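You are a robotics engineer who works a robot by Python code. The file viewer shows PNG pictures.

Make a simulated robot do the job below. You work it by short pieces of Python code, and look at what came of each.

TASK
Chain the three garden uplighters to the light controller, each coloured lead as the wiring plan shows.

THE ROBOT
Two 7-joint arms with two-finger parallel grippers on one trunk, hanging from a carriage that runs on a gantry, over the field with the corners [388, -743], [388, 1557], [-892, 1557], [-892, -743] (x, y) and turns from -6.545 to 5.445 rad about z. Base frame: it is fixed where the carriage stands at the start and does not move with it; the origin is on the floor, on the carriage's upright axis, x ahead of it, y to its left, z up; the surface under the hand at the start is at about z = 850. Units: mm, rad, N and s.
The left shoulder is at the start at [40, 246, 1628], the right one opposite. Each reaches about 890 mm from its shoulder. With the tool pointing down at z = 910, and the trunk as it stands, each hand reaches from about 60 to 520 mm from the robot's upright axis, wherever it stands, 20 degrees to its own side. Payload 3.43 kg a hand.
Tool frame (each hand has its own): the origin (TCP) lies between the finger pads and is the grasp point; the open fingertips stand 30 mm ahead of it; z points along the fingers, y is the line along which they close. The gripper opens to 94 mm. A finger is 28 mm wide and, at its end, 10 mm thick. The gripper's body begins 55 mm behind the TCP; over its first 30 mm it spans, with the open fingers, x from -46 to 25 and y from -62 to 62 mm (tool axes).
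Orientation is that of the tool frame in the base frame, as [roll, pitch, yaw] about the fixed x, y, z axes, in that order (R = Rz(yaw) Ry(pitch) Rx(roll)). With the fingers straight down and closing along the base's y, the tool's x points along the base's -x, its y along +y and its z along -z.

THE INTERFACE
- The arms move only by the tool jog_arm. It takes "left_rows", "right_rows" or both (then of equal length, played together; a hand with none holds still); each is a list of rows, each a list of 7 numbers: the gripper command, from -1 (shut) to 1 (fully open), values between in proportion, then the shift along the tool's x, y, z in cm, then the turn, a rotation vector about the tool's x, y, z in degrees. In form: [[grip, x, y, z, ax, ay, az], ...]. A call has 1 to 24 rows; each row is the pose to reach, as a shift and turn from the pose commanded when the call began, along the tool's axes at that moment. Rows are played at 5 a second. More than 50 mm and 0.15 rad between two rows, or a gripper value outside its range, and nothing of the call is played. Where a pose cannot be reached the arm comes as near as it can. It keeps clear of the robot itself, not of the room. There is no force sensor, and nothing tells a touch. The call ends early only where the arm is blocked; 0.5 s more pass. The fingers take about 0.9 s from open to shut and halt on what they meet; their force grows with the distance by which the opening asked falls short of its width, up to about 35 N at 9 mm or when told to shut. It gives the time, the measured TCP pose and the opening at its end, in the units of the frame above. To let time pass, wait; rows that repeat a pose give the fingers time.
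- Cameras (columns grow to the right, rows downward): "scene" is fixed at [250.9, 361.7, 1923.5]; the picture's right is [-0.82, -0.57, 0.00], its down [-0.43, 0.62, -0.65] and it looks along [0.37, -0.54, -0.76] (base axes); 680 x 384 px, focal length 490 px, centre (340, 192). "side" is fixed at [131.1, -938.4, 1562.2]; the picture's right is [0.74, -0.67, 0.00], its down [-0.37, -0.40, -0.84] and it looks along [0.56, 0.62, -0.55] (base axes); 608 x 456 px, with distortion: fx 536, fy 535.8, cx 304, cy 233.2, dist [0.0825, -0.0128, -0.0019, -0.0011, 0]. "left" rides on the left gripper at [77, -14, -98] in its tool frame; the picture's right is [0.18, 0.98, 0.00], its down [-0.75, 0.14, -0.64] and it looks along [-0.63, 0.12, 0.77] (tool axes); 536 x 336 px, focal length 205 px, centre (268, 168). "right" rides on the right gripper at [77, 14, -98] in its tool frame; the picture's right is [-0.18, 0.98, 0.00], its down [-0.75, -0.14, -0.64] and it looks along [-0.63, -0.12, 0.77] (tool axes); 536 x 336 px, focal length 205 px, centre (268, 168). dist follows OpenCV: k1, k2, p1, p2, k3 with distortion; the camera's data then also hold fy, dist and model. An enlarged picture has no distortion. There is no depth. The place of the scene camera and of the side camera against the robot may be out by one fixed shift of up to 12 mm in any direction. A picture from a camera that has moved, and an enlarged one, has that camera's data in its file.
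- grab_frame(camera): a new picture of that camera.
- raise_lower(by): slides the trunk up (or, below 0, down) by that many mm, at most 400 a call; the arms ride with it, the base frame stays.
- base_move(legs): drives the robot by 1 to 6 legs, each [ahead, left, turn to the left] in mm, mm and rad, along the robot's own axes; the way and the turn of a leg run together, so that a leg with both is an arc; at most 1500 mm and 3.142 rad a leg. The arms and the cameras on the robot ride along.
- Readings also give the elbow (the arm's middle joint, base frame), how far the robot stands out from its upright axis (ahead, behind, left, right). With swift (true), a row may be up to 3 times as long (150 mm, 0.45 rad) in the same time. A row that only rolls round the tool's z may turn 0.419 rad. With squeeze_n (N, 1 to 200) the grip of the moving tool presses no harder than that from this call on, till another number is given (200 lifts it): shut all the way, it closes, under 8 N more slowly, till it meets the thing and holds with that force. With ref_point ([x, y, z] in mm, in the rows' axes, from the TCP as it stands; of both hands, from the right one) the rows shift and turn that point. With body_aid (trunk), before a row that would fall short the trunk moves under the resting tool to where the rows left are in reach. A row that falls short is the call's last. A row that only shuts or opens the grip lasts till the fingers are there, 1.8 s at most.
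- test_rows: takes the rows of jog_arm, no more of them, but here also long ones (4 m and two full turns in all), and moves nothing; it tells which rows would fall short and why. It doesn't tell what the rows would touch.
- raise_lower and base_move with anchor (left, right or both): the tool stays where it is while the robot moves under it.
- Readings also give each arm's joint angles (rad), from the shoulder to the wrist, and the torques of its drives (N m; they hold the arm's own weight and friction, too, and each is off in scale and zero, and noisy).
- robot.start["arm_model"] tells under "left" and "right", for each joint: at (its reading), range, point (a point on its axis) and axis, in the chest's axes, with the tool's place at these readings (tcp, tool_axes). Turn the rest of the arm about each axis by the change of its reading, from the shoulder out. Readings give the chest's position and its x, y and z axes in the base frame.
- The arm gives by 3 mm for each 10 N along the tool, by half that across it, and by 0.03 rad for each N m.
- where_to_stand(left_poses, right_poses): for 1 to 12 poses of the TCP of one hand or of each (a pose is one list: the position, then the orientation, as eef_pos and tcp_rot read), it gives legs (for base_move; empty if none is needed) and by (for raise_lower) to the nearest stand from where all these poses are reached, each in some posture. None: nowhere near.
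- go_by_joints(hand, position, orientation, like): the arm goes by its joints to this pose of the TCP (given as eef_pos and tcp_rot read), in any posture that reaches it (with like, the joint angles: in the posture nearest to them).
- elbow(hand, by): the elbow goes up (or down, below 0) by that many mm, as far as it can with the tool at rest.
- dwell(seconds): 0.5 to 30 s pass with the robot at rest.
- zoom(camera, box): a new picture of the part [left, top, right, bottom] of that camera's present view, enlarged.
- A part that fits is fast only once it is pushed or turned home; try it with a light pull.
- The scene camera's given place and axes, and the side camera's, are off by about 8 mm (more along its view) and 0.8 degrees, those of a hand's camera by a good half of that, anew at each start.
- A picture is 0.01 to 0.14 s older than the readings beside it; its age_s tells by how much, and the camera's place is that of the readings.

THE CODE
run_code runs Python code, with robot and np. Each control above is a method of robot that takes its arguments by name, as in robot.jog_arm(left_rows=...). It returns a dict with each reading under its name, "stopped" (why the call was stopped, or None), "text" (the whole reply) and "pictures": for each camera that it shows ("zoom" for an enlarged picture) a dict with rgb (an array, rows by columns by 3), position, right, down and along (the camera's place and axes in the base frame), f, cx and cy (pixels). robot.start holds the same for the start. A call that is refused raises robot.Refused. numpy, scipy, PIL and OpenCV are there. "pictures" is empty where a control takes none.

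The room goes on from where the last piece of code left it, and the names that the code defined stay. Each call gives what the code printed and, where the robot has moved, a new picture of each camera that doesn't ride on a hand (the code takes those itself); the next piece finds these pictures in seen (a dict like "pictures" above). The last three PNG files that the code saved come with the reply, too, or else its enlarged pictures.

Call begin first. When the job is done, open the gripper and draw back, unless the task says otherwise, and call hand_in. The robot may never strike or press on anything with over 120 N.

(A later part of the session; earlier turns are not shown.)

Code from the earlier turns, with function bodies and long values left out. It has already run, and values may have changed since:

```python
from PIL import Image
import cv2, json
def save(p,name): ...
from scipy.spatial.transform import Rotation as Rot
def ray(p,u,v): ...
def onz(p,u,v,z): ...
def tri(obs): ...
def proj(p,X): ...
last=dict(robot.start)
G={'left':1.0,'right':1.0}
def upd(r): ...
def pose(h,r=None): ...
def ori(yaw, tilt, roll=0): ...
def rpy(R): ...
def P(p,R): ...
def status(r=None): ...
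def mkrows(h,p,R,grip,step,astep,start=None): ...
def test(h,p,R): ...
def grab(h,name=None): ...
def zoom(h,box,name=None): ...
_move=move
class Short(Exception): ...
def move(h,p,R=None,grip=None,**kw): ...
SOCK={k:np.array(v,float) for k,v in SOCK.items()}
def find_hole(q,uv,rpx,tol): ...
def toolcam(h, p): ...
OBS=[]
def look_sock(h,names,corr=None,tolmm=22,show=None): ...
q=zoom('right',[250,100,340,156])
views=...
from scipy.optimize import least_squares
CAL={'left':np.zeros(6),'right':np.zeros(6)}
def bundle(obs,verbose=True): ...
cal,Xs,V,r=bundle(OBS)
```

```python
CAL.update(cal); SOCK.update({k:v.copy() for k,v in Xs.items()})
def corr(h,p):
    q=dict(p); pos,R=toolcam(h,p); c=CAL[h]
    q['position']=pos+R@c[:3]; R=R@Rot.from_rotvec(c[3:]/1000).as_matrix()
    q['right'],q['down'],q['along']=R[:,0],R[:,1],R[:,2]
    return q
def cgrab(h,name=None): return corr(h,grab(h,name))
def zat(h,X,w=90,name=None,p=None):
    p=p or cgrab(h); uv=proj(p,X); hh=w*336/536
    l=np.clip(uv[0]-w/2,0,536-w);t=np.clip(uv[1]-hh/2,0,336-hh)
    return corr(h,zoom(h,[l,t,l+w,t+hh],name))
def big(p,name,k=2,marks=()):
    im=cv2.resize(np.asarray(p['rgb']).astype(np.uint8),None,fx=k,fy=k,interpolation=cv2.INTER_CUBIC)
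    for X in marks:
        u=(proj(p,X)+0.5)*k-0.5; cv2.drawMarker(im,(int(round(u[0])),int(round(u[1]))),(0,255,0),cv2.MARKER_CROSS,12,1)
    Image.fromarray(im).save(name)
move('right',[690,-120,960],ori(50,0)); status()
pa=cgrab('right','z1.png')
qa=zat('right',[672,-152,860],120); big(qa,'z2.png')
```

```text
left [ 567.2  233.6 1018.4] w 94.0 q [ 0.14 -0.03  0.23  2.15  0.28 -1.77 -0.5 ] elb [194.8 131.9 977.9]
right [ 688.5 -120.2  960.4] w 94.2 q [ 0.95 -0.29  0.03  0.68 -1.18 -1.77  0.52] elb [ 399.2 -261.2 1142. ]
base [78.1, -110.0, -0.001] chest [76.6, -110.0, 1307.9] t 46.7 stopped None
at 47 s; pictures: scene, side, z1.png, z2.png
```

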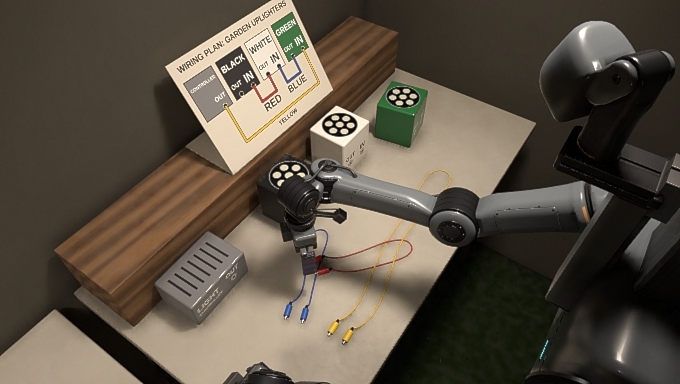

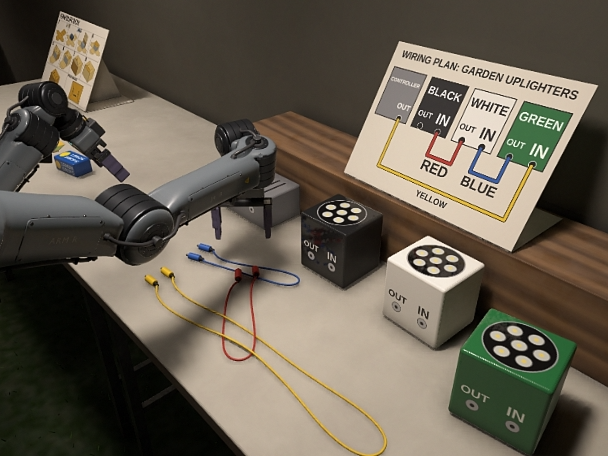

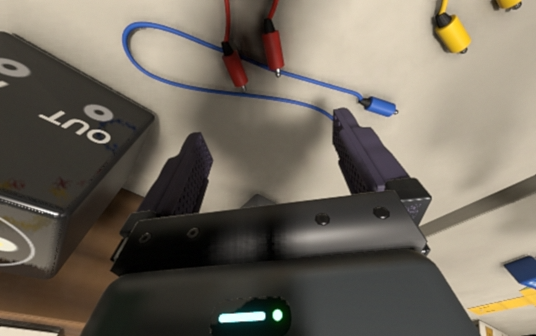

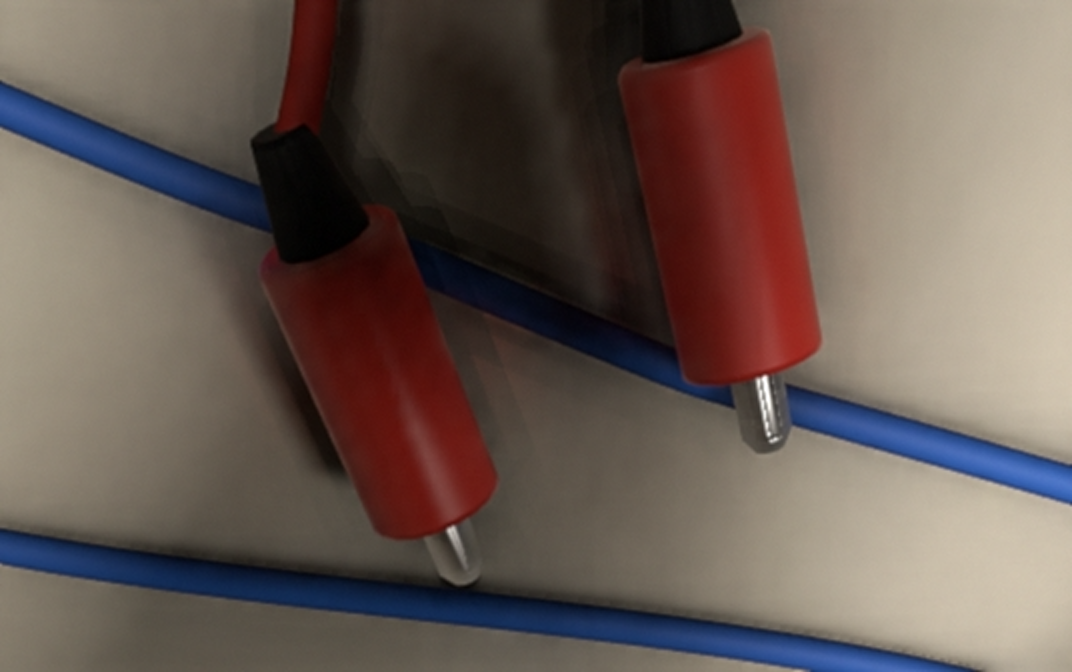

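```python
move('right',[660,-250,1030],ori(10,25))
r=upd(robot.base_move(legs=[[0,-190,0]])); status()
move('right',[680,-190,950],ori(-10,10)); status()
pb=cgrab('right','z1.png')
qb=zat('right',[672,-152,860],120); big(qb,'z2.png')
```

```text
move err right [-1.3 -1.9 -3. ] 0.36132888300708527 
left [ 565.8   43.7 1018.6] w 94.0 q [ 0.14 -0.03  0.23  2.15  0.28 -1.78 -0.5 ] elb [192.7 -53.6 976.5]
right [ 661.1 -436.  1031.5] w 94.2 q [ 1.51  0.59 -1.58  1.68 -1.25 -0.39  2.42] elb [ 415.9 -704.3 1289.5]
base [78.3, -296.6, 0.004] chest [76.6, -298.3, 1307.1] t 52.6 stopped None
left [ 565.8   43.8 1018.7] w 94.0 q [ 0.14 -0.03  0.23  2.15  0.28 -1.77 -0.5 ] elb [193.6 -55.5 977. ]
right [ 680.7 -190.5  950.4] w 94.2 q [ 1.22 -0.41 -0.72  0.27 -1.1  -1.09  1.92] elb [ 408.6 -393.2 1225.7]
base [78.3, -297.1, 0.004] chest [76.6, -298.5, 1309.3] t 56.1 stopped None
at 56 s; pictures: scene, side, z1.png, z2.png
```

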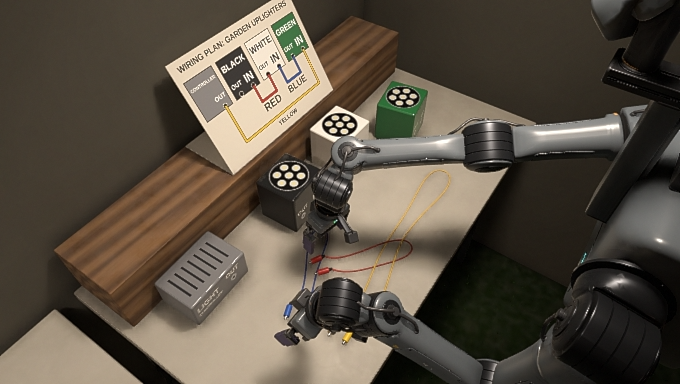

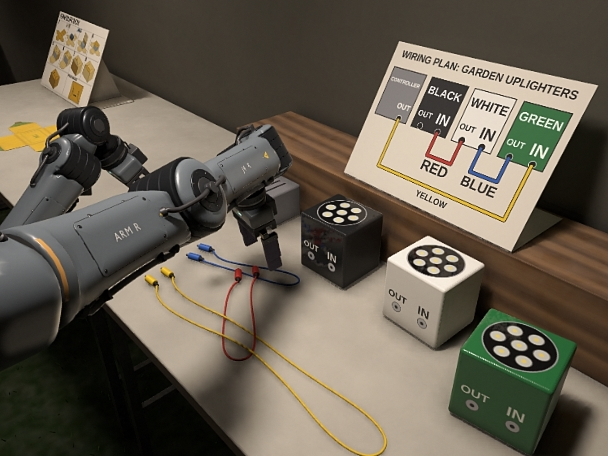

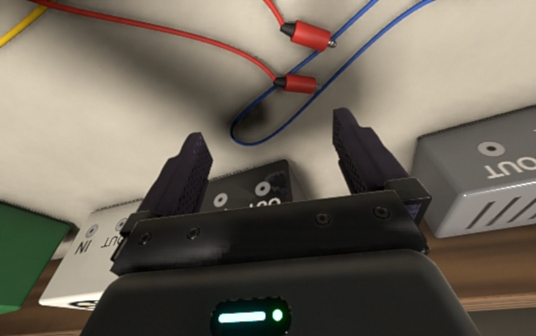

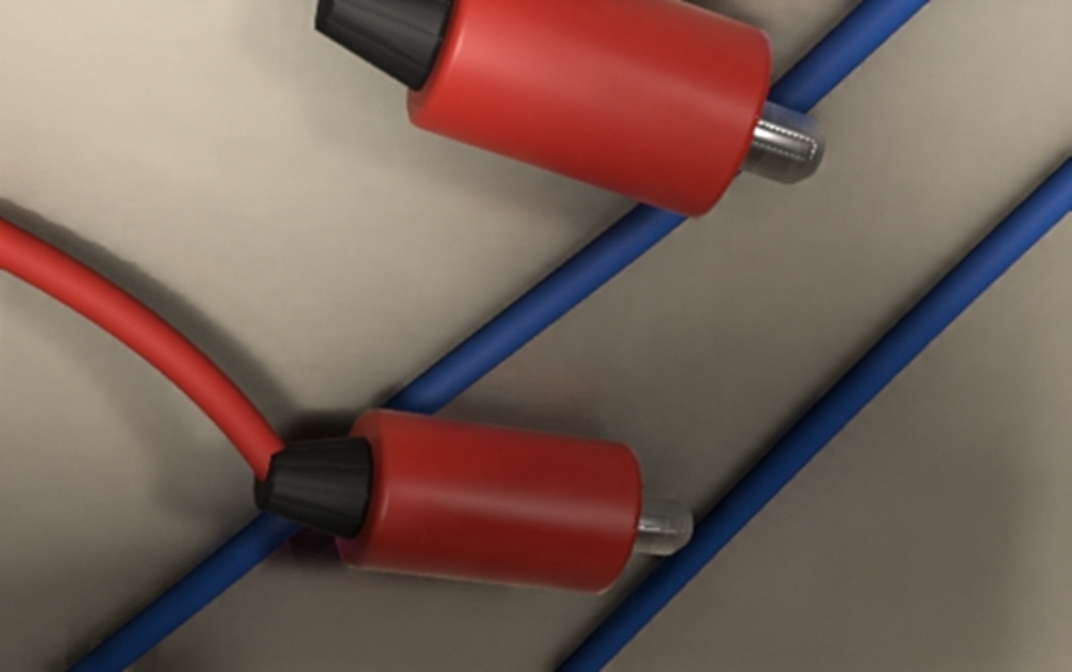

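```python
def colmask(q,col):
    a=cv2.GaussianBlur(np.asarray(q['rgb']).astype(np.float32),(0,0),0.8); R_,G_,B_=a[...,0],a[...,1],a[...,2]
    if col=='red': m=(R_>1.75*G_)&(R_>28)
    elif col=='blue': m=(B_>1.35*R_)&(B_>1.15*G_)&(B_>25)
    else: m=(B_<0.45*G_)&(R_>G_)&(G_>0.55*R_)&(R_>45)
    return m.astype(np.uint8)
def axis(yaw,pit):
    y,p=np.radians([yaw,pit]); return np.array([np.cos(y)*np.cos(p),np.sin(y)*np.cos(p),np.sin(p)])
def projN(p,X):
    d=(np.asarray(X)-p['position'])@np.array([p['right'],p['down'],p['along']]).T
    return np.stack([p['cx']+p['f']*d[:,0]/d[:,2],p['cy']+p['f']*d[:,1]/d[:,2]],1)
TH=np.linspace(0,2*np.pi,48,endpoint=False)
def rings(c,a,prof):
    u=np.cross(a,[0,0,1.]);u/=np.linalg.norm(u);v=np.cross(a,u)
    return np.concatenate([c+a*s+r*(np.outer(np.cos(TH),u)+np.outer(np.sin(TH),v)) for s,r in prof])
from scipy.spatial import ConvexHull
DIM=dict(r=9.,L=32.,Lp=12.,rp=3.)
def bodyprof(r,L): return [(-L/2,r-1),(-L/2+.3,r-.3),(-L/2+1,r),(L/2-1,r),(L/2-.3,r-.3),(L/2,r-1)]
def sdist(q,pts,c,a,r,L):
    H=ConvexHull(projN(q,rings(c,a,bodyprof(r,L))))
    return (pts@H.equations[:,:2].T+H.equations[:,2]).max(1)
def contour(q,col,X):
    m=colmask(q,col); d=(X-q['position'])@q['along']; k=int(2.8*q['f']/d)*2+1
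    mo=cv2.morphologyEx(m,cv2.MORPH_OPEN,cv2.getStructuringElement(cv2.MORPH_ELLIPSE,(k,k)))
    n,lab,st,ce=cv2.connectedComponentsWithStats(mo); uv=proj(q,X)
    i=1+np.argmin(np.linalg.norm(ce[1:]-uv,axis=1))
    mm=cv2.dilate((lab==i).astype(np.uint8),np.ones((k//2|1,k//2|1),np.uint8))&m
    c=max(cv2.findContours(mm,cv2.RETR_EXTERNAL,cv2.CHAIN_APPROX_NONE)[0],key=len)[:,0,:].astype(float)
    h,w=m.shape; c=c[(c[:,0]>1)&(c[:,0]<w-2)&(c[:,1]>1)&(c[:,1]<h-2)]
    return c[::2]
def fitplug(qs,col,c0,yaw,pit=0,free=False,zprior=None,name=None,pprior=None):
    c0=np.array(c0,float); cs=[contour(q,col,c0) for q in qs]
    def res(x,fs):
        r,L=(x[5],x[6]) if free else (DIM['r'],DIM['L']); o=[]
        for q,pts in zip(qs,cs):
            s=(sdist(q,pts,x[:3],axis(x[3],x[4]),r,L)+0.5)*((x[:3]-q['position'])@q['along'])/q['f']
            s=np.where(s<0,-fs*np.sqrt(np.log1p((s/fs)**2)),2*fs*np.sign(s)*np.sqrt(2*(np.sqrt(1+(s/fs/2)**2)-1)))
            o.append(s)
        if zprior is not None: o.append([(x[2]-zprior)*2])
        if pprior is not None: o.append([(x[4]-pprior)*.5])
        return np.concatenate(o)
    x=np.array(list(c0)+[yaw,pit]+([DIM['r'],DIM['L']] if free else []),float)
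    for fs in (3,1,.3,.15): x=least_squares(res,x,args=(fs,),diff_step=None,x_scale=1).x
    r,L=(x[5],x[6]) if free else (DIM['r'],DIM['L'])
    if name: drawplug(qs,x[:3],axis(x[3],x[4]),name,r,L,cs)
    return x
def drawplug(qs,c,a,name,r=None,L=None,cs=None,marks=()):
    r=r or DIM['r'];L=L or DIM['L'];ims=[]
    for i,q in enumerate(qs):
        im=cv2.resize(np.asarray(q['rgb']).astype(np.uint8),None,fx=1.5,fy=1.5,interpolation=cv2.INTER_CUBIC)
        f=lambda U:np.round(((U+.5)*1.5-.5)*16).astype(np.int32)
        for prof in (bodyprof(r,L),[(L/2,DIM['rp']),(L/2+DIM['Lp']-1.5,DIM['rp']),(L/2+DIM['Lp'],DIM['rp']-1.2)]):
            U=projN(q,rings(c,a,prof)); cv2.polylines(im,[f(U[ConvexHull(U).vertices])],True,(0,255,0),1,cv2.LINE_AA,4)
        if cs is not None:
            for u in cs[i][::3]: cv2.circle(im,tuple(int(t) for t in f(u)),14,(255,255,255),-1,cv2.LINE_AA,4)
        for X in marks: cv2.drawMarker(im,tuple(int(t) for t in f(proj(q,X))//16),(255,0,255),cv2.MARKER_CROSS,14,1)
        ims.append(im)
    Image.fromarray(np.concatenate(ims,0)).save(name)
x1=fitplug([qa,qb],'red',[683,-160,860],70,free=True,name='z1.png'); print(x1)
x2=fitplug([qa,qb],'red',[647,-146,860],55,free=True,name='z2.png'); print(x2)
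```

```text
[ 685.17 -160.81  862.01   56.87   -9.21    7.17   29.38]
[ 652.77 -143.33  856.82   53.02    1.11    7.49   29.9 ]
at 56 s; pictures: z1.png, z2.png
```

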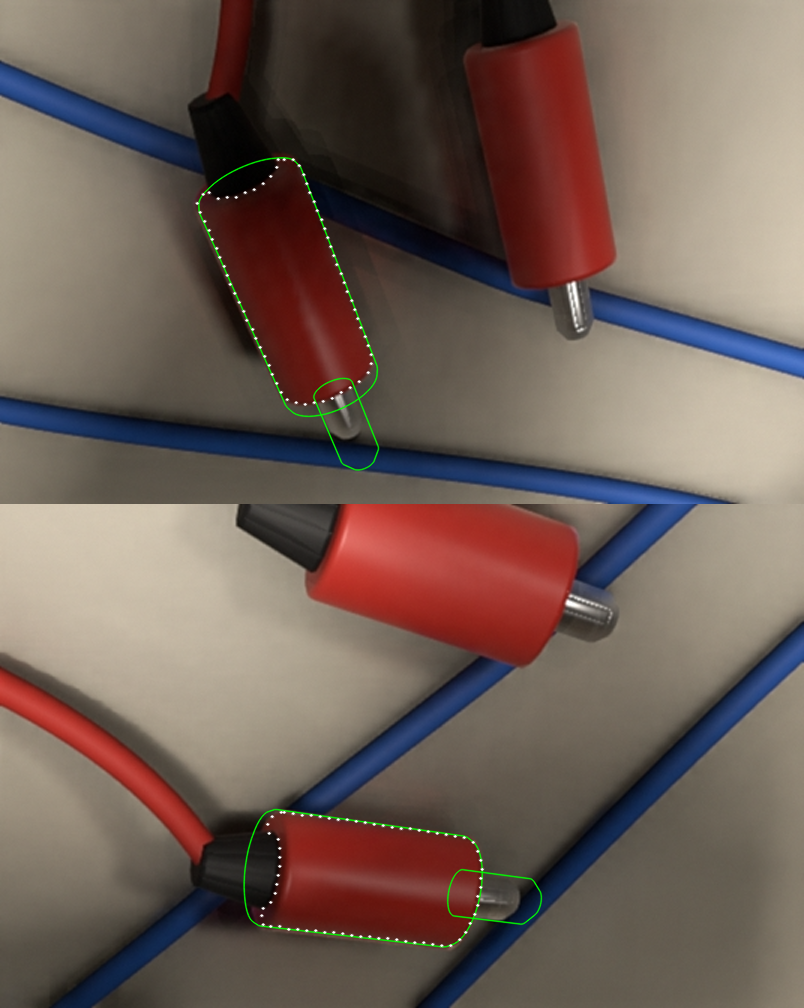

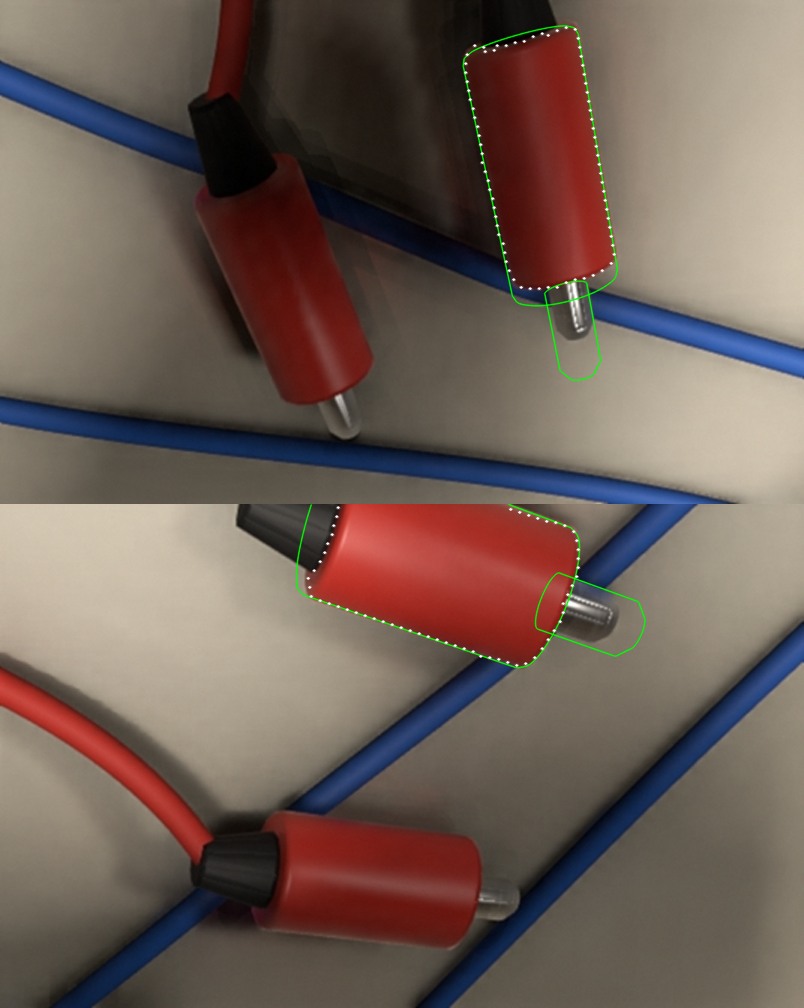

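```python
def sockres(h,names=None,tolmm=10):
    k=len(OBS); look_sock(h,names or SOCK,corr=corr,tolmm=tolmm); out={}
    for o in OBS[k:]:
        q=corr(h,o['q']); org,d=ray(q,*o['uv']); X=SOCK[o['n']]
        out[o['n']]=org+d*((X-org)@d)-X
    return out
print(sockres('right'))
def fitplug(qs,col,c0,yaw,pit=0,free=False,zprior=None,name=None,pprior=None,offs=True):
    c0=np.array(c0,float); cs=[contour(q,col,c0) for q in qs]; n=len(qs)
    def shifted(x):
        o=[]
        for i,q in enumerate(qs):
            q=dict(q)
            if n>1 and offs: q['position']=q['position']+x[7+2*i]*q['right']+x[8+2*i]*q['down']
            o.append(q)
        return o
    def res(x,fs):
        r,L=(x[5],x[6]) if free else (DIM['r'],DIM['L']); o=[]
        for q,pts in zip(shifted(x),cs):
            s=(sdist(q,pts,x[:3],axis(x[3],x[4]),r,L)+0.5)*((x[:3]-q['position'])@q['along'])/q['f']
            s=np.where(s<0,-fs*np.sqrt(np.log1p((s/fs)**2)),2*fs*np.sign(s)*np.sqrt(2*(np.sqrt(1+(s/fs/2)**2)-1)))
            o.append(s)
        o.append(x[7:]*0.7); o.append((x[5:7]-[DIM['r'],DIM['L']])*0.01)
        if zprior is not None: o.append([(x[2]-zprior)*2])
        if pprior is not None: o.append([(x[4]-pprior)*.5])
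        return np.concatenate(o)
    x=np.array(list(c0)+[yaw,pit,DIM['r'],DIM['L']]+[0]*(2*n),float)
    for fs in (2,.7,.3,.15): x=least_squares(res,x,args=(fs,)).x
    r,L=(x[5],x[6]) if free else (DIM['r'],DIM['L'])
    if name: drawplug(shifted(x),x[:3],axis(x[3],x[4]),name,r,L,cs)
    return x
DIM.update(r=7.3,L=28,Lp=9.5,rp=2.7)
x1=fitplug([qa,qb],'red',[685,-160,860],57,free=True,name='z1.png'); print(x1)
x2=fitplug([qa,qb],'red',[652,-143,860],53,free=True,name='z2.png'); print(x2)
```

```text
{'wOUT': array([ 0.79, -0.25,  1.63]), 'wIN': array([ 0.75, -0.27,  1.72]), 'bOUT': array([0.9 , 0.06, 1.19]), 'bIN': array([ 0.9 , -0.08,  1.31]), 'cOUT': array([0.51, 0.48, 1.36])}
[ 683.9  -161.07  864.64   57.04   -8.66    7.08   27.49    0.59    0.45
   -0.84    0.18]
[ 651.44 -144.    861.27   53.14    1.93    7.33   27.57    0.71    0.54
   -0.91    0.15]
at 56 s; pictures: z1.png, z2.png
```

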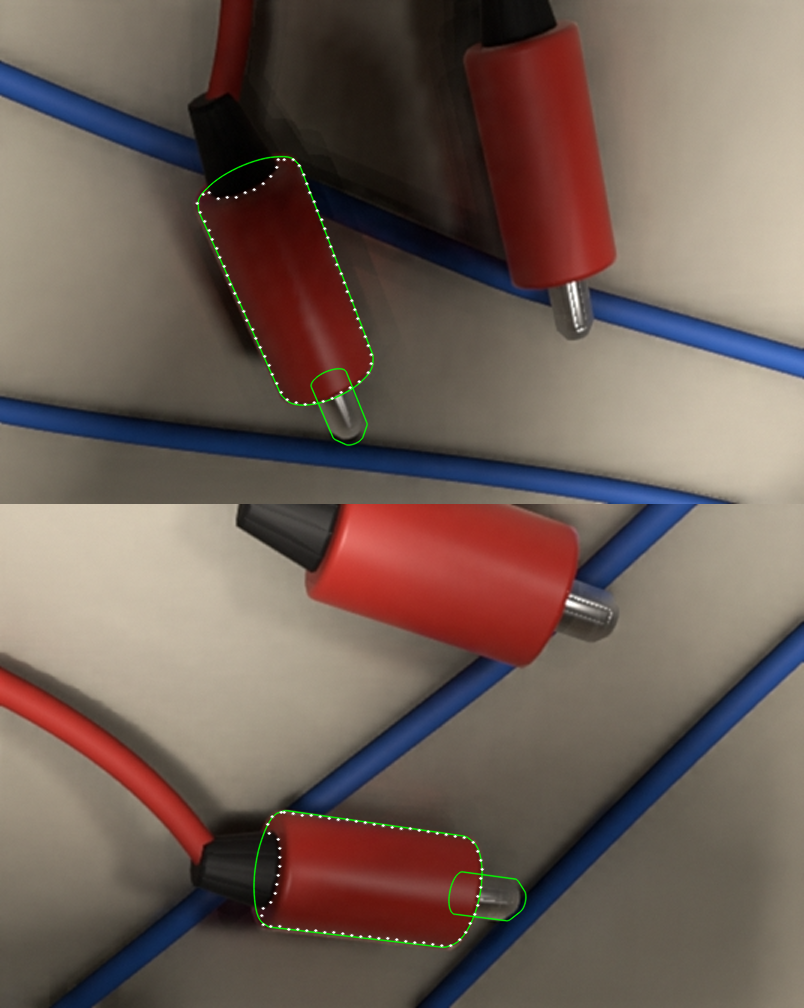

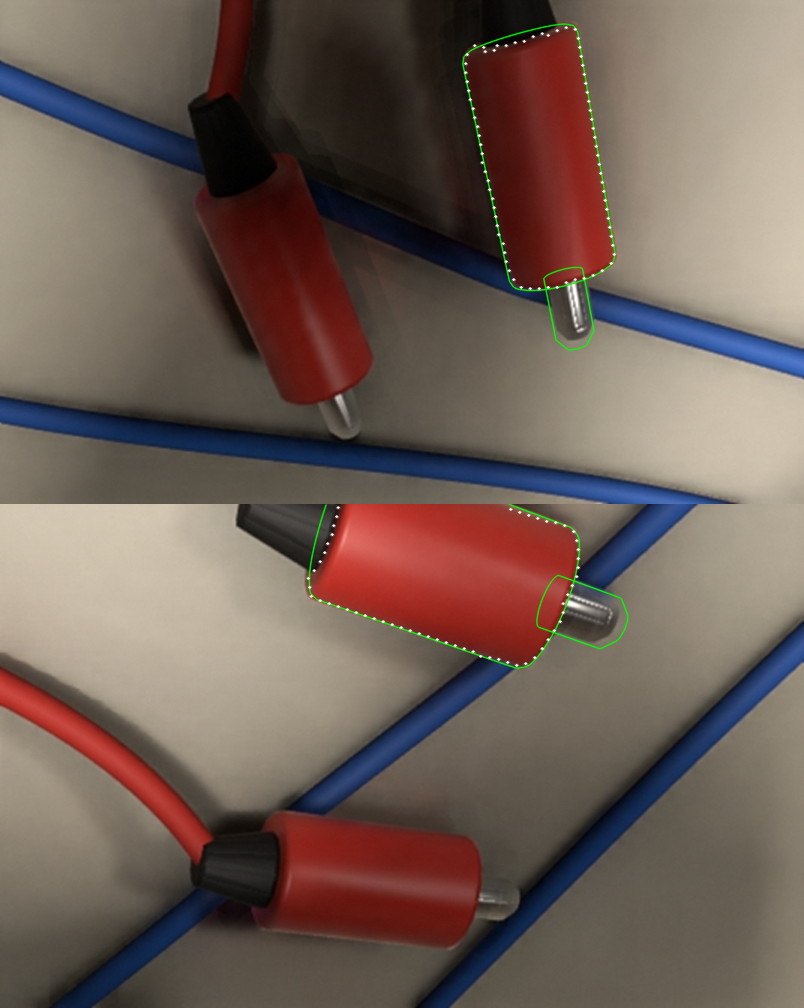

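```python
DIM.update(r=7.5,L=28.3,Lp=8.7,rp=2.6)
move('right',[640,-330,1030],ori(0,25)); move('right',[620,-640,1020],ori(0,30)); print(sockres('right')); status()
views=[([690,-20,970],(0,25,0)),([700,-100,960],(-25,40,0)),([700,-250,970],(-10,25,0)),([690,-200,950],(-45,45,10)),([690,-280,980],(-30,20,-15)),([660,-330,960],(-25,45,20)),([620,-200,960],(5,40,-15)),([680,-130,990],(15,15,0))]
for p_,o_ in views:
    try:
        move('left',p_,ori(*o_))
    except Short as e:
        print('short',p_,str(e)[-200:])
    print(p_,o_,list(look_sock('left',SOCK,corr=corr,tolmm=15)))
status()
cal,Xs,V,r=bundle(OBS)
p=cgrab('left','z1.png')
```

```text
move err right [ 2.1 -1.1 -2.1] 0.41648608876604654 
move err right [-0.8  1.6  1.9] 0.16172085324063062 
{'wOUT': array([0.48, 0.69, 1.45]), 'bIN': array([0.48, 0.38, 1.54]), 'gOUT': array([1.1 , 0.83, 0.96]), 'gIN': array([1.17, 0.69, 0.93])}
left [ 565.6   43.8 1018.7] w 94.0 q [ 0.14 -0.03  0.23  2.15  0.28 -1.78 -0.5 ] elb [193.8 -54.2 975.6]
right [ 620.8 -641.6 1018.1] w 94.2 q [ 0.42 -0.24  0.62  1.93 -0.79 -1.76  0.13] elb [ 272.7 -478.3 1013.5]
base [78.2, -297.1, 0.004] chest [77.8, -298.2, 1306.8] t 61.8 stopped None
move err left [-0.8 -2.   0.6] 0.5160225346665319 
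[690, -20, 970] (0, 25, 0) ['bOUT', 'cOUT']
[700, -100, 960] (-25, 40, 0) ['wOUT', 'wIN', 'bIN', 'cOUT']
[700, -250, 970] (-10, 25, 0) ['wOUT', 'wIN', 'bOUT', 'bIN', 'cOUT']
move err left [-1.8  0.5  1.7] 0.26859479137873626 
[690, -200, 950] (-45, 45, 10) ['bOUT', 'bIN']
[690, -280, 980] (-30, 20, -15) ['wOUT', 'bIN']
[660, -330, 960] (-25, 45, 20) ['bOUT', 'bIN']
[620, -200, 960] (5, 40, -15) ['wOUT', 'wIN', 'bOUT']
[680, -130, 990] (15, 15, 0) ['bOUT', 'bIN', 'cOUT']
left [ 679.8 -131.2  989.7] w 94.0 q [ 1.38  0.46 -1.43  1.35 -1.47 -0.41  2.67] elb [ 431.3   70.7 1250.3]
right [ 620.7 -641.5 1018.1] w 94.2 q [ 0.43 -0.25  0.63  1.93 -0.81 -1.77  0.15] elb [ 277.1 -477.9 1012.3]
base [78.3, -297.1, 0.004] chest [76.6, -297.3, 1304.8] t 78.6 stopped None
cal {'right': array([-0.29,  0.54, -6.41, -3.56,  5.67, -0.95]), 'left': array([ 0.65, -1.88,  3.08,  7.78, -4.14,  2.73])} sd [0.66 0.84 0.63 1.75 1.33 1.16 0.72 1.01 0.7  2.8  1.78 1.38]
bIN [ 783.68 -293.41  895.22] [0.59 0.68 0.81]
bOUT [ 781.35 -233.53  895.19] [0.63 0.67 0.81]
cOUT [806.64   8.93 895.22] [1.01 0.84 0.95]
gIN [ 704.7  -743.32  895.4 ] [1.04 0.88 1.06]
gOUT [ 694.19 -684.5   895.45] [0.83 0.76 0.94]
wIN [ 784.36 -524.01  895.25] [0.7  0.71 0.85]
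wOUT [ 785.63 -464.08  895.26] [0.64 0.71 0.82]
rms 0.1318793772202411 out []
view sd [0.43 0.41 0.5  0.58 0.74 0.65]
at 79 s; pictures: scene, side, z1.png
```

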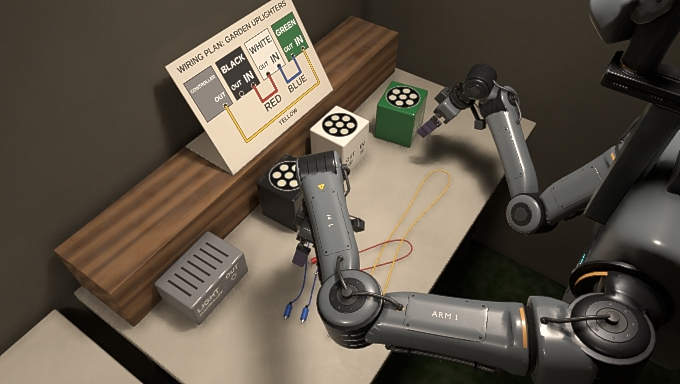

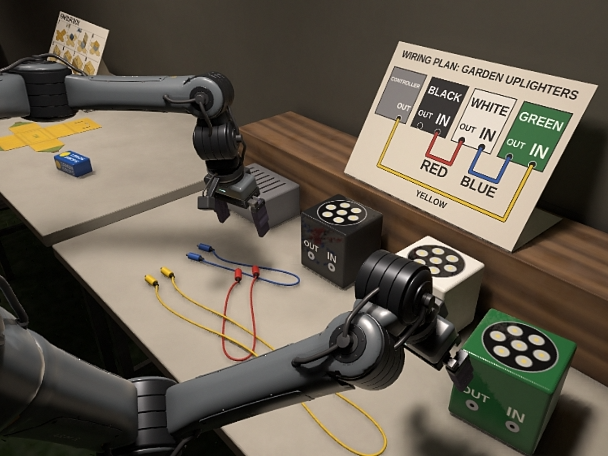

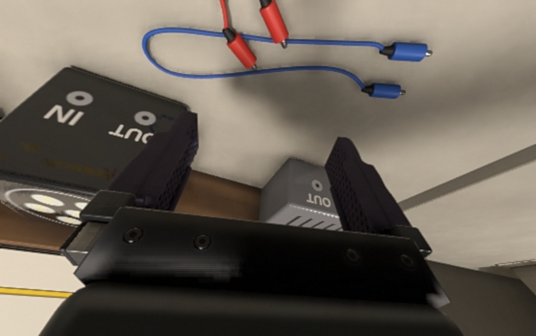

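```python
CAL.update(cal); SOCK.update({k:v.copy() for k,v in Xs.items()})
pl=cgrab('left'); ql_r=zat('left',[668,-152,860],120); ql_b=zat('left',[638,-15,858],120)
r=upd(robot.base_move(legs=[[0,95,0]]))
move('left',[600,-40,980],ori(-20,40)); move('left',[570,-70,935],ori(-35,48)); status()
def gw(w): return float(np.clip(2*w/94-1,-1,1))
def grasp_pose(c,yaw,pit,rel=21,back=3.0,deep=6.0):
    # rel: lean of the tool against the plug; the foremost finger corner stays 'back' mm behind the body's front; lowest corner 'deep' below the plug's axis
    th=np.radians(rel); a=axis(yaw,pit); up=axis(yaw,pit+90)
    fwd=14*np.cos(th)+30*np.sin(th); low=14*np.sin(th)+30*np.cos(th)
    p=np.array(c)+a*(DIM['L']/2-back-fwd)+up*(low-deep)
    return p,ori(yaw,rel+pit)
pg,Rg=grasp_pose([684.7,-160.8,860],57,-9); print(pg)
move('right',[640,-330,1020],ori(25,25)); move('right',pg+[0,0,45],Rg,grip=gw(28)); status()
pl=cgrab('left','z1.png'); pr=cgrab('right','z2.png')
ql=zat('left',[675,-158,885],110); big(ql,'z3.png',1.5)
```

```text
move err left [-2.   0.2 -1.1] 0.29606566379591104 
left [572.  -70.2 936.1] w 94.0 q [ 1.14  0.97 -1.73  2.05 -0.25 -0.59  1.47] elb [ 310.1  308.3 1208.9]
right [ 622.8 -542.  1016.9] w 94.2 q [ 0.43 -0.25  0.63  1.94 -0.81 -1.77  0.14] elb [ 279.8 -380.6 1013. ]
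base [76.7, -202.3, 0.006] chest [76.5, -201.9, 1302.1] t 83.1 stopped None
[ 680.19 -167.75  888.67]
move err right [ 1.1  2.7 -3. ] 0.10062402819439034 
move err right [ 10.69  39.85 -19.53] 8.189731791505828 time: 88.4
left_eef_pos: [570.8, -72.1, 936.2]
left_tcp_rot: [3.136, 0.838, 2.528]
left_grip_width: 94.0
left_joint angles: [1.136, 0.969, -1.731, 2.047, -0.237, -0.586, 1.461]
left_joint torques: [18.79, 4.87, 13.65, 5.44, 1.58, 0.1, -0.06]
left_elbow: [312.6, 304.0, 1210.0]
right_eef_pos: [669.5, 
Traceback (most recent call last):
  File "code16", line 14, in <module>
    move('right',[640,-330,1020],ori(25,25)); move('right',pg+[0,0,45],Rg,grip=gw(28)); status()
                                              ~~~~^^^^^^^^^^^^^^^^^^^^^^^^^^^^^^^^^^^^
  File "code8", line 6, in move
    if r['stopped'] or np.linalg.norm(pose(h)[0]-np.array(p))>6: raise Short(r['text'][-600:])
                                                                 ^^^^^^^^^^^^^^^^^^^^^^^^^^^^^
Short: 9, -0.307, 1.349, 0.34, -1.702, -0.801]
right_joint torques: [19.36, -7.5, -0.05, 8.98, -0.29, 0.16, 0.08]
right_elbow: [307.5, -347.4, 1040.5]
right hand out of reach, approached as far as the arm can: row 6 (row 6: the arm would meet the robot's body; short by 18.0 mm and 0.052 rad)
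right joints allow a turn about the tool's z of: [2.094, 0.0]
trunk travel left (down, up): [-458.0, 323.0]
robot x, y, heading: [76.7, -202.4, 0.006]
stands out: [635.0, 94.0, 580.0, 317.0]
chest position: [77.0, -201.1, 1303.9]
chest axes: [[1.0, 0.0012, -0.0001], [-0.0012, 1.0, -0.0002], [0.0001, 0.0002, 1.0]]
at 88 s; pictures: scene, side, 208_zoom.png, 210_zoom.png
```

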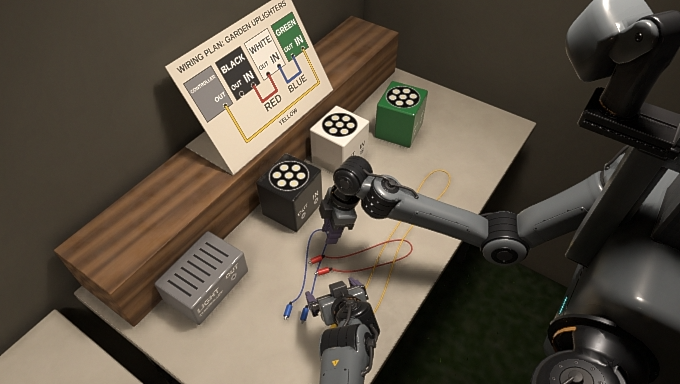

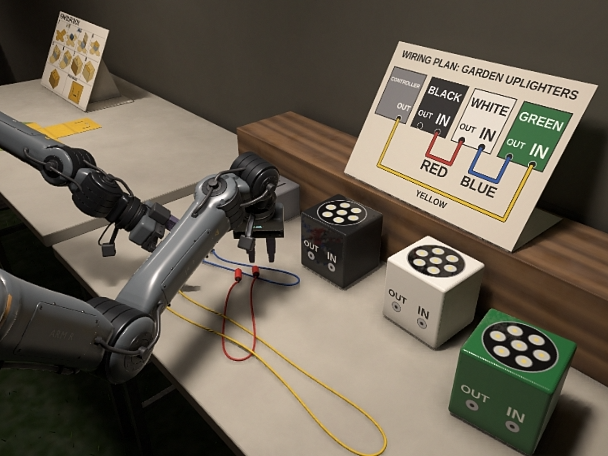

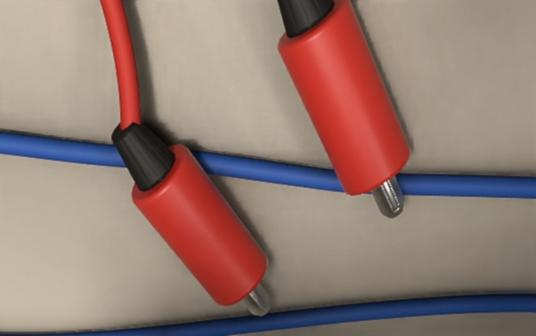

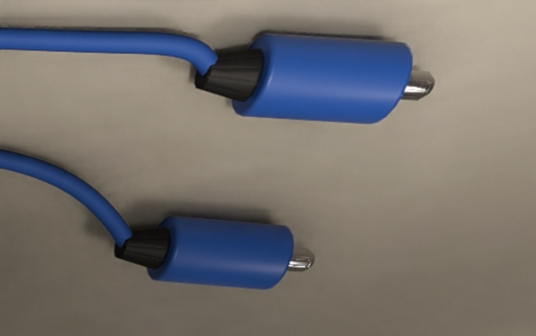

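```python
r=upd(robot.elbow(hand='right',by=150)); status()
print(test('right',pg+[0,0,45],Rg))
```

```text
left [571.2 -71.6 936.3] w 94.0 q [ 1.14  0.97 -1.73  2.05 -0.24 -0.59  1.46] elb [ 312.6  304.  1210. ]
right [ 669.9 -207.3  953.6] w 28.1 q [ 0.69 -0.32 -0.43  1.1   1.35 -1.7  -1.66] elb [ 342.6 -329.9 1082.8]
base [76.7, -202.4, 0.006] chest [77.3, -200.8, 1303.5] t 90.0 stopped None
right hand would fall short: row 1, 2 (row 1: the arm would meet the robot's body; short by 21.0 mm and 0.07 rad; another posture of the arm reaches the last pose; with body_aid the robot looks for a place from which the rows are in reach)
at 90 s; pictures: scene, side
```

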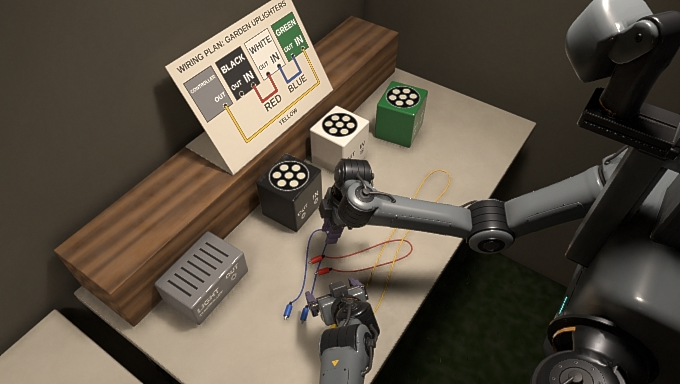

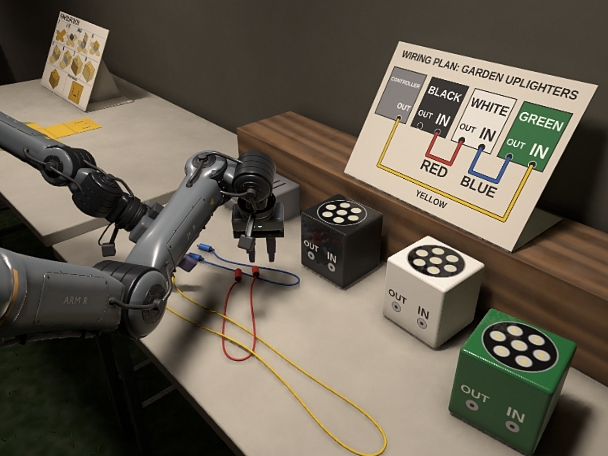

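```python
AM=robot.start['arm_model']
def fk(h,q,chest=None,full=False):
    m=AM[h]; R=np.eye(3);t=np.zeros(3);pts=[]
    for i in range(7):
        pt=np.array(m['point'][i]);ax=np.array(m['axis'][i]);ax=ax/np.linalg.norm(ax)
        pts.append(R@pt+t)
        Ri=Rot.from_rotvec(ax*(q[i]-m['at'][i])).as_matrix()
        t=t+R@(pt-Ri@pt);R=R@Ri
    cp=np.array(last['chest position']) if chest is None else np.array(chest); CA=np.array(last['chest axes']).T
    p=CA@(R@np.array(m['tcp'])+t)+cp; Rt=CA@R@np.array(m['tool_axes']).T
    return (p,Rt,[CA@x+cp for x in pts]) if full else (p,Rt)
for h in('left','right'):
    p,R=fk(h,last[h+'_joint angles']);print(p-pose(h)[0],np.degrees(Rot.from_matrix(R.T@pose(h)[1]).magnitude()))
def ik(h,p,R,q0,w=0.02,chest=None,pref=None):
    lo,hi=np.array(AM[h]['range']).T; pref=np.array(q0 if pref is None else pref)
    def res(q):
        pp,RR=fk(h,q,chest); return np.concatenate([(pp-p)/10,Rot.from_matrix(RR.T@R).as_rotvec()*30,w*(q-pref)])
    s=least_squares(res,np.clip(q0,lo+.06,hi-.06),bounds=(lo+.05,hi-.05))
    return s.x,np.linalg.norm(s.fun[:6])
def family(h,p,R,chest=None):
    out=[]
    for j3 in np.arange(-2,1.1,.4):
        q0=np.array([0.9,0.3,j3,1.2,0,-1,-j3]); 
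        q,e=ik(h,p,R,q0,w=np.array([.001,.001,.3,.001,.001,.001,.001]),chest=chest)
        if e<.15: out.append(q); print(q,fk(h,q,chest,True)[2][3].round())
    return out
fam=family('right',pg+[0,0,45],Rg)
```

```text
[ 0.09  0.98 -1.14] 0.17003117577381446
[ 0.7   1.2  -1.45] 0.09924599163397814
[ 1.56 -0.03 -2.    0.96 -0.99  0.21  1.66] [ 455. -407. 1285.]
[ 1.38 -0.01 -1.6   0.84 -1.22 -0.09  1.4 ] [ 450. -412. 1240.]
[ 1.23 -0.03 -1.2   0.76 -1.35 -0.44  1.2 ] [ 440. -407. 1202.]
[ 0.64 -0.35 -0.33  1.1   0.53 -1.64 -1.05] [ 329. -321. 1069.]
[ 0.64 -0.35 -0.33  1.1   0.52 -1.64 -1.05] [ 329. -321. 1069.]
[ 0.73 -0.3  -0.08  0.98 -0.95 -1.6   0.21] [ 357. -344. 1084.]
[ 0.73 -0.3  -0.08  0.98 -0.95 -1.6   0.21] [ 357. -344. 1084.]
[ 0.73 -0.3  -0.08  0.98 -0.95 -1.6   0.21] [ 357. -344. 1084.]
at 90 s; pictures: none, as the robot has not moved
```

```python
move('right',[620,-400,1010],ori(25,30)); status()
tp,tR=np.array([600,-420,1060.]),ori(40,25)
q,e=ik('right',tp,tR,[1.4,0.5,-1.6,1.6,-0.8,-0.3,1.4],w=np.array([.001,.001,.3,.001,.001,.001,.001]));print(q,e,fk('right',q,full=True)[2][3])
r=upd(robot.go_by_joints(hand='right',position=tp.tolist(),orientation=rpy(tR),like=q.tolist())); status()
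print(test('right',pg+[0,0,45],Rg))
```

```text
left [571.1 -70.4 936.7] w 94.0 q [ 1.14  0.97 -1.73  2.05 -0.24 -0.59  1.46] elb [ 312.6  304.  1210. ]
right [ 620.6 -399.  1010.6] w 28.1 q [ 0.35  0.09 -0.3   1.9   1.15 -1.84 -1.19] elb [ 262.8 -469.4  998. ]
base [76.7, -202.4, 0.006] chest [77.0, -200.6, 1303.8] t 91.8 stopped None
[ 1.59  0.98 -1.6   1.94 -1.13 -0.1   1.81] 3.8932469330028496e-08 [ 331.26 -711.31 1307.34]
left [571.7 -71.7 937.5] w 94.0 q [ 1.14  0.97 -1.73  2.05 -0.25 -0.59  1.47] elb [ 310.2  308.8 1207.8]
right [ 598.9 -419.1 1060.5] w 28.1 q [ 1.55  0.98 -1.55  1.94 -1.16 -0.11  1.81] elb [ 330.1 -709.  1298.2]
base [76.7, -202.4, 0.006] chest [76.5, -201.6, 1301.7] t 98.0 stopped None
every row is in reach
at 98 s; pictures: scene, side
```

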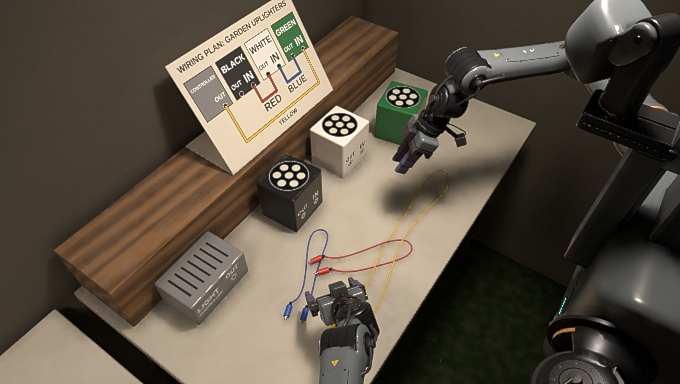

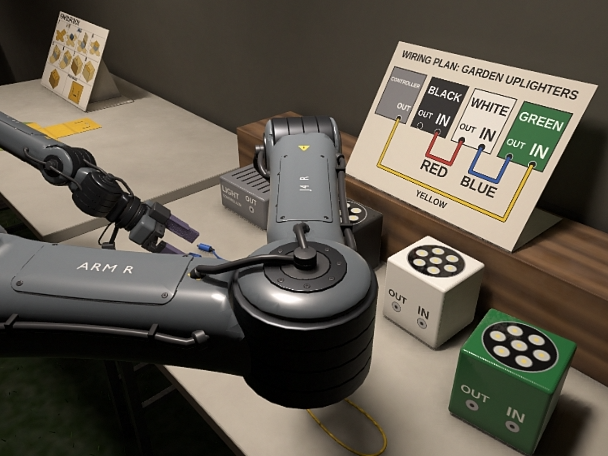

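```python
move('right',pg+[0,0,35],Rg,grip=gw(28)); status()
pl=cgrab('left','z1.png'); 
qr=zat('right',[684.7,-160.8,860],110); ql=zat('left',[684.7,-160.8,860],90)
x1=fitplug([qr,ql_r],'red',[684.7,-160.8,860],57,-9,free=True,name='z2.png'); print(x1)
ql=zat('left',[678,-162,885],110); big(ql,'z3.png',1.5,marks=[pose('right')[0]+pose('right')[1]@np.array([sx*14,sy*14,30]) for sx in(-1,1) for sy in (-1,1)])
```

```text
move err right [0.59 2.65 0.57] 0.41555104662020187 
left [571.3 -72.1 937.1] w 94.0 q [ 1.14  0.97 -1.73  2.05 -0.24 -0.59  1.46] elb [ 310.1  307.5 1207.5]
right [ 679.6 -170.4  923.1] w 28.1 q [ 1.42 -0.01 -1.74  0.87 -1.14  0.01  1.46] elb [ 454.7 -411.6 1244.1]
base [76.7, -202.4, 0.006] chest [76.9, -201.0, 1304.7] t 100.6 stopped None
[ 685.96 -159.64  861.07   57.17   -9.29    7.21   28.19    0.03    0.09
    0.02   -0.1 ]
at 101 s; pictures: scene, side, z1.png, z2.png, z3.png
```

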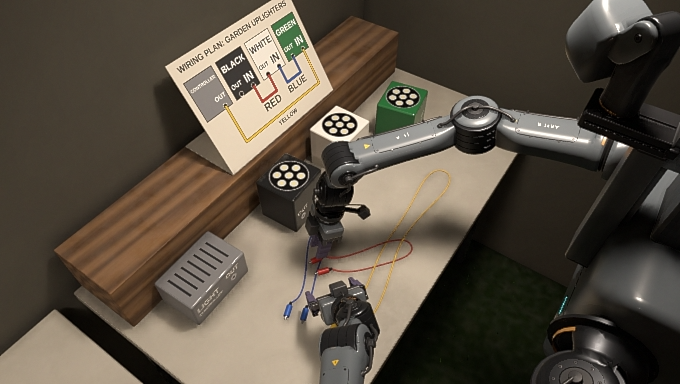

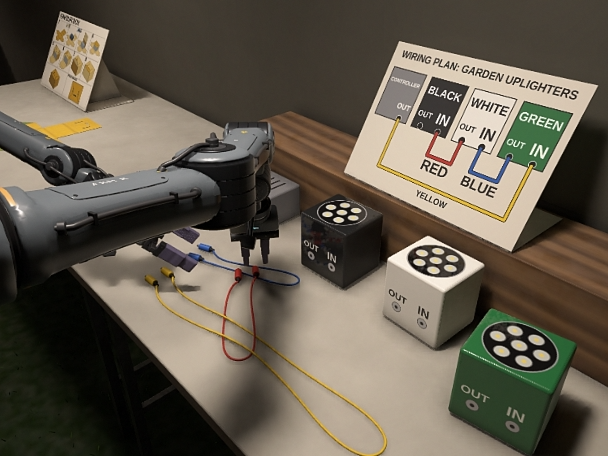

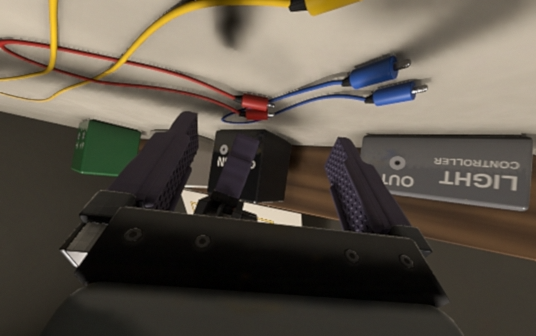

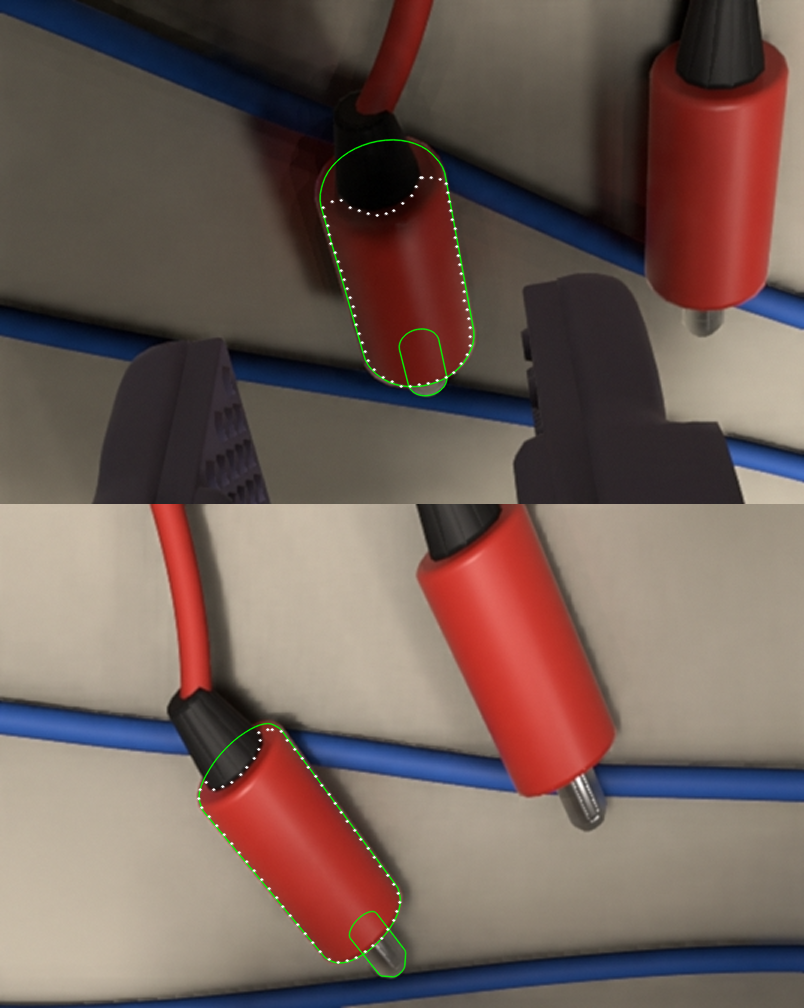

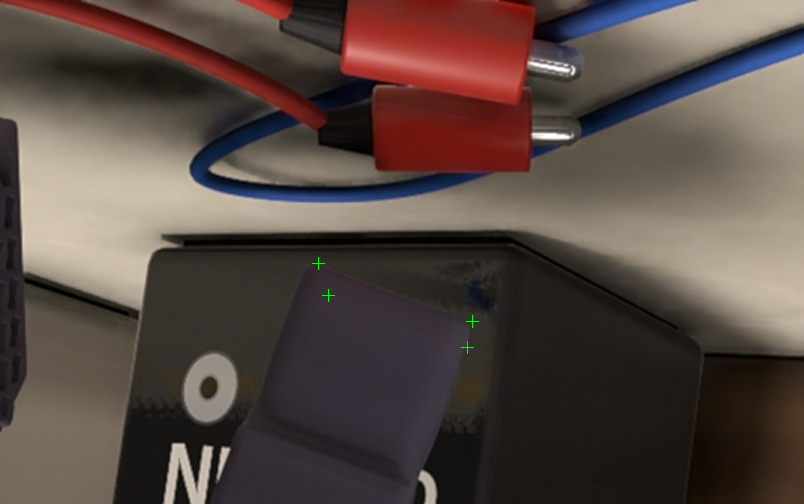

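```python
def rel(h,d,grip=None,rot=None,step=10,hold=0,**kw):
    # shift d (base axes, mm) and turn rot (base rotvec, deg) from the commanded pose
    if grip is not None: G[h]=grip
    R=pose(h)[1]; dt=R.T@np.array(d,float); rv=R.T@np.array(rot if rot is not None else [0,0,0],float)
    n=int(min(24-hold,max(1,np.ceil(np.linalg.norm(dt)/step),np.ceil(np.linalg.norm(rv)/4))))
    rows=[[float(x) for x in [G[h]]+list(dt*(i+1)/n/10)+list(rv*(i+1)/n)] for i in range(n)]
    rows+= [rows[-1]]*hold
    r=upd(robot.jog_arm(**{h+'_rows':rows},**kw))
    if r['stopped']: print('STOPPED',r['stopped'])
    return r
def tips(h,w=None):
    p,R=pose(h); w=last[h+'_grip_width'] if w is None else w
    return [p+R@np.array([sx*14,sy*w/2,30]) for sx in(-1,1) for sy in (-1,1)]
pg,Rg=grasp_pose([685.8,-159.8,860.6],57.2,-9.2,deep=7.5); print(pg)
move('right',pg+[0,0,12],Rg,step=12); print(pose('right')[0]-pg)
rel('right',pg-pose('right')[0],step=4); print(pose('right')[0]-pg, np.array(tips('right')))
qr=zat('right',[684.7,-160.8,860],110); big(qr,'z1.png',1.5)
ql=zat('left',[678,-162,870],90); big(ql,'z2.png',1.5,marks=tips('right'))
```

```text
[ 681.23 -166.88  887.82]
[ 0.07  1.18 11.68]
[0.97 0.18 0.28] [[ 704.75 -157.53  861.63]
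 [ 681.1  -142.36  861.65]
 [ 689.96 -180.59  855.85]
 [ 666.31 -165.42  855.86]]
at 102 s; pictures: scene, side, z1.png, z2.png
```

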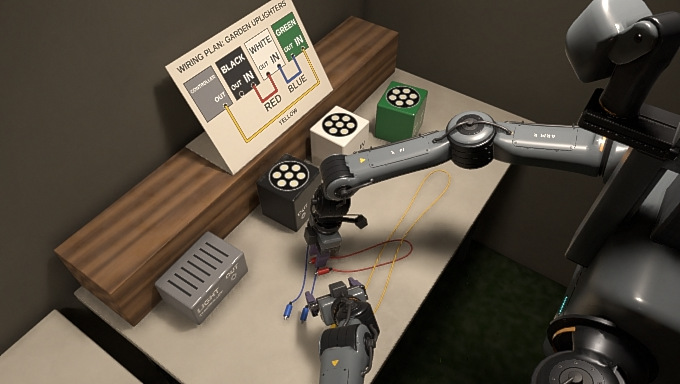

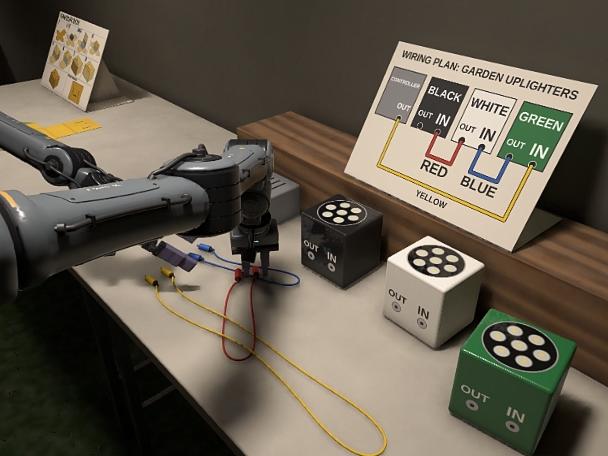

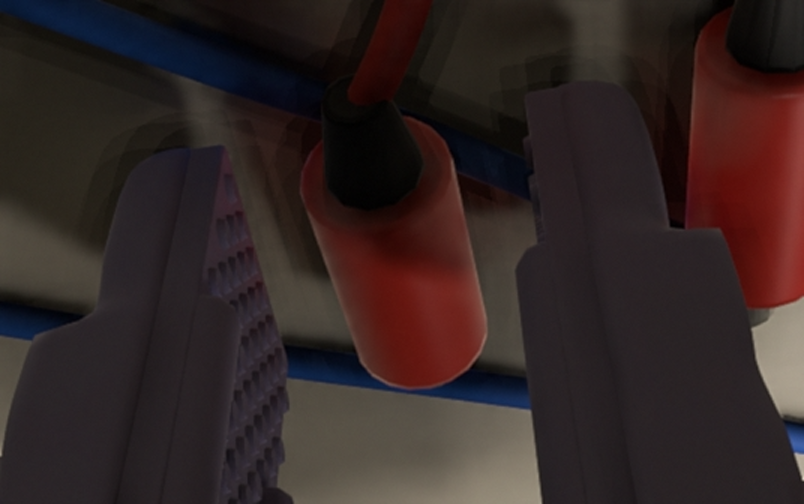

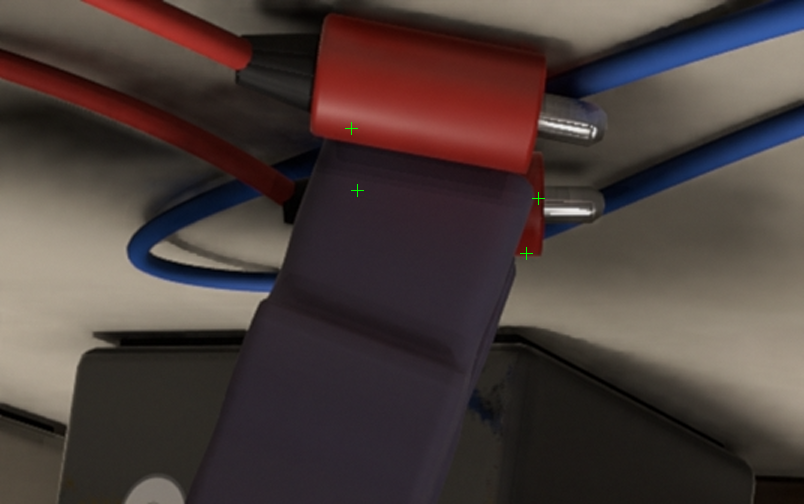

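```python
rel('right',[-0.5,-0.3,-0.3]); rel('right',[0,0,0],grip=-1,hold=2); print(last['right_grip_width'])
rel('right',[0,0,30],step=8); print(last['right_grip_width'])
qr=zat('right',[684.7,-160.8,890],110); big(qr,'z1.png',1.5)
ql=zat('left',[682,-162,885],110); big(ql,'z2.png',1.5,marks=tips('right'))
```

```text
13.2
13.2
at 105 s; pictures: scene, side, z1.png, z2.png
```

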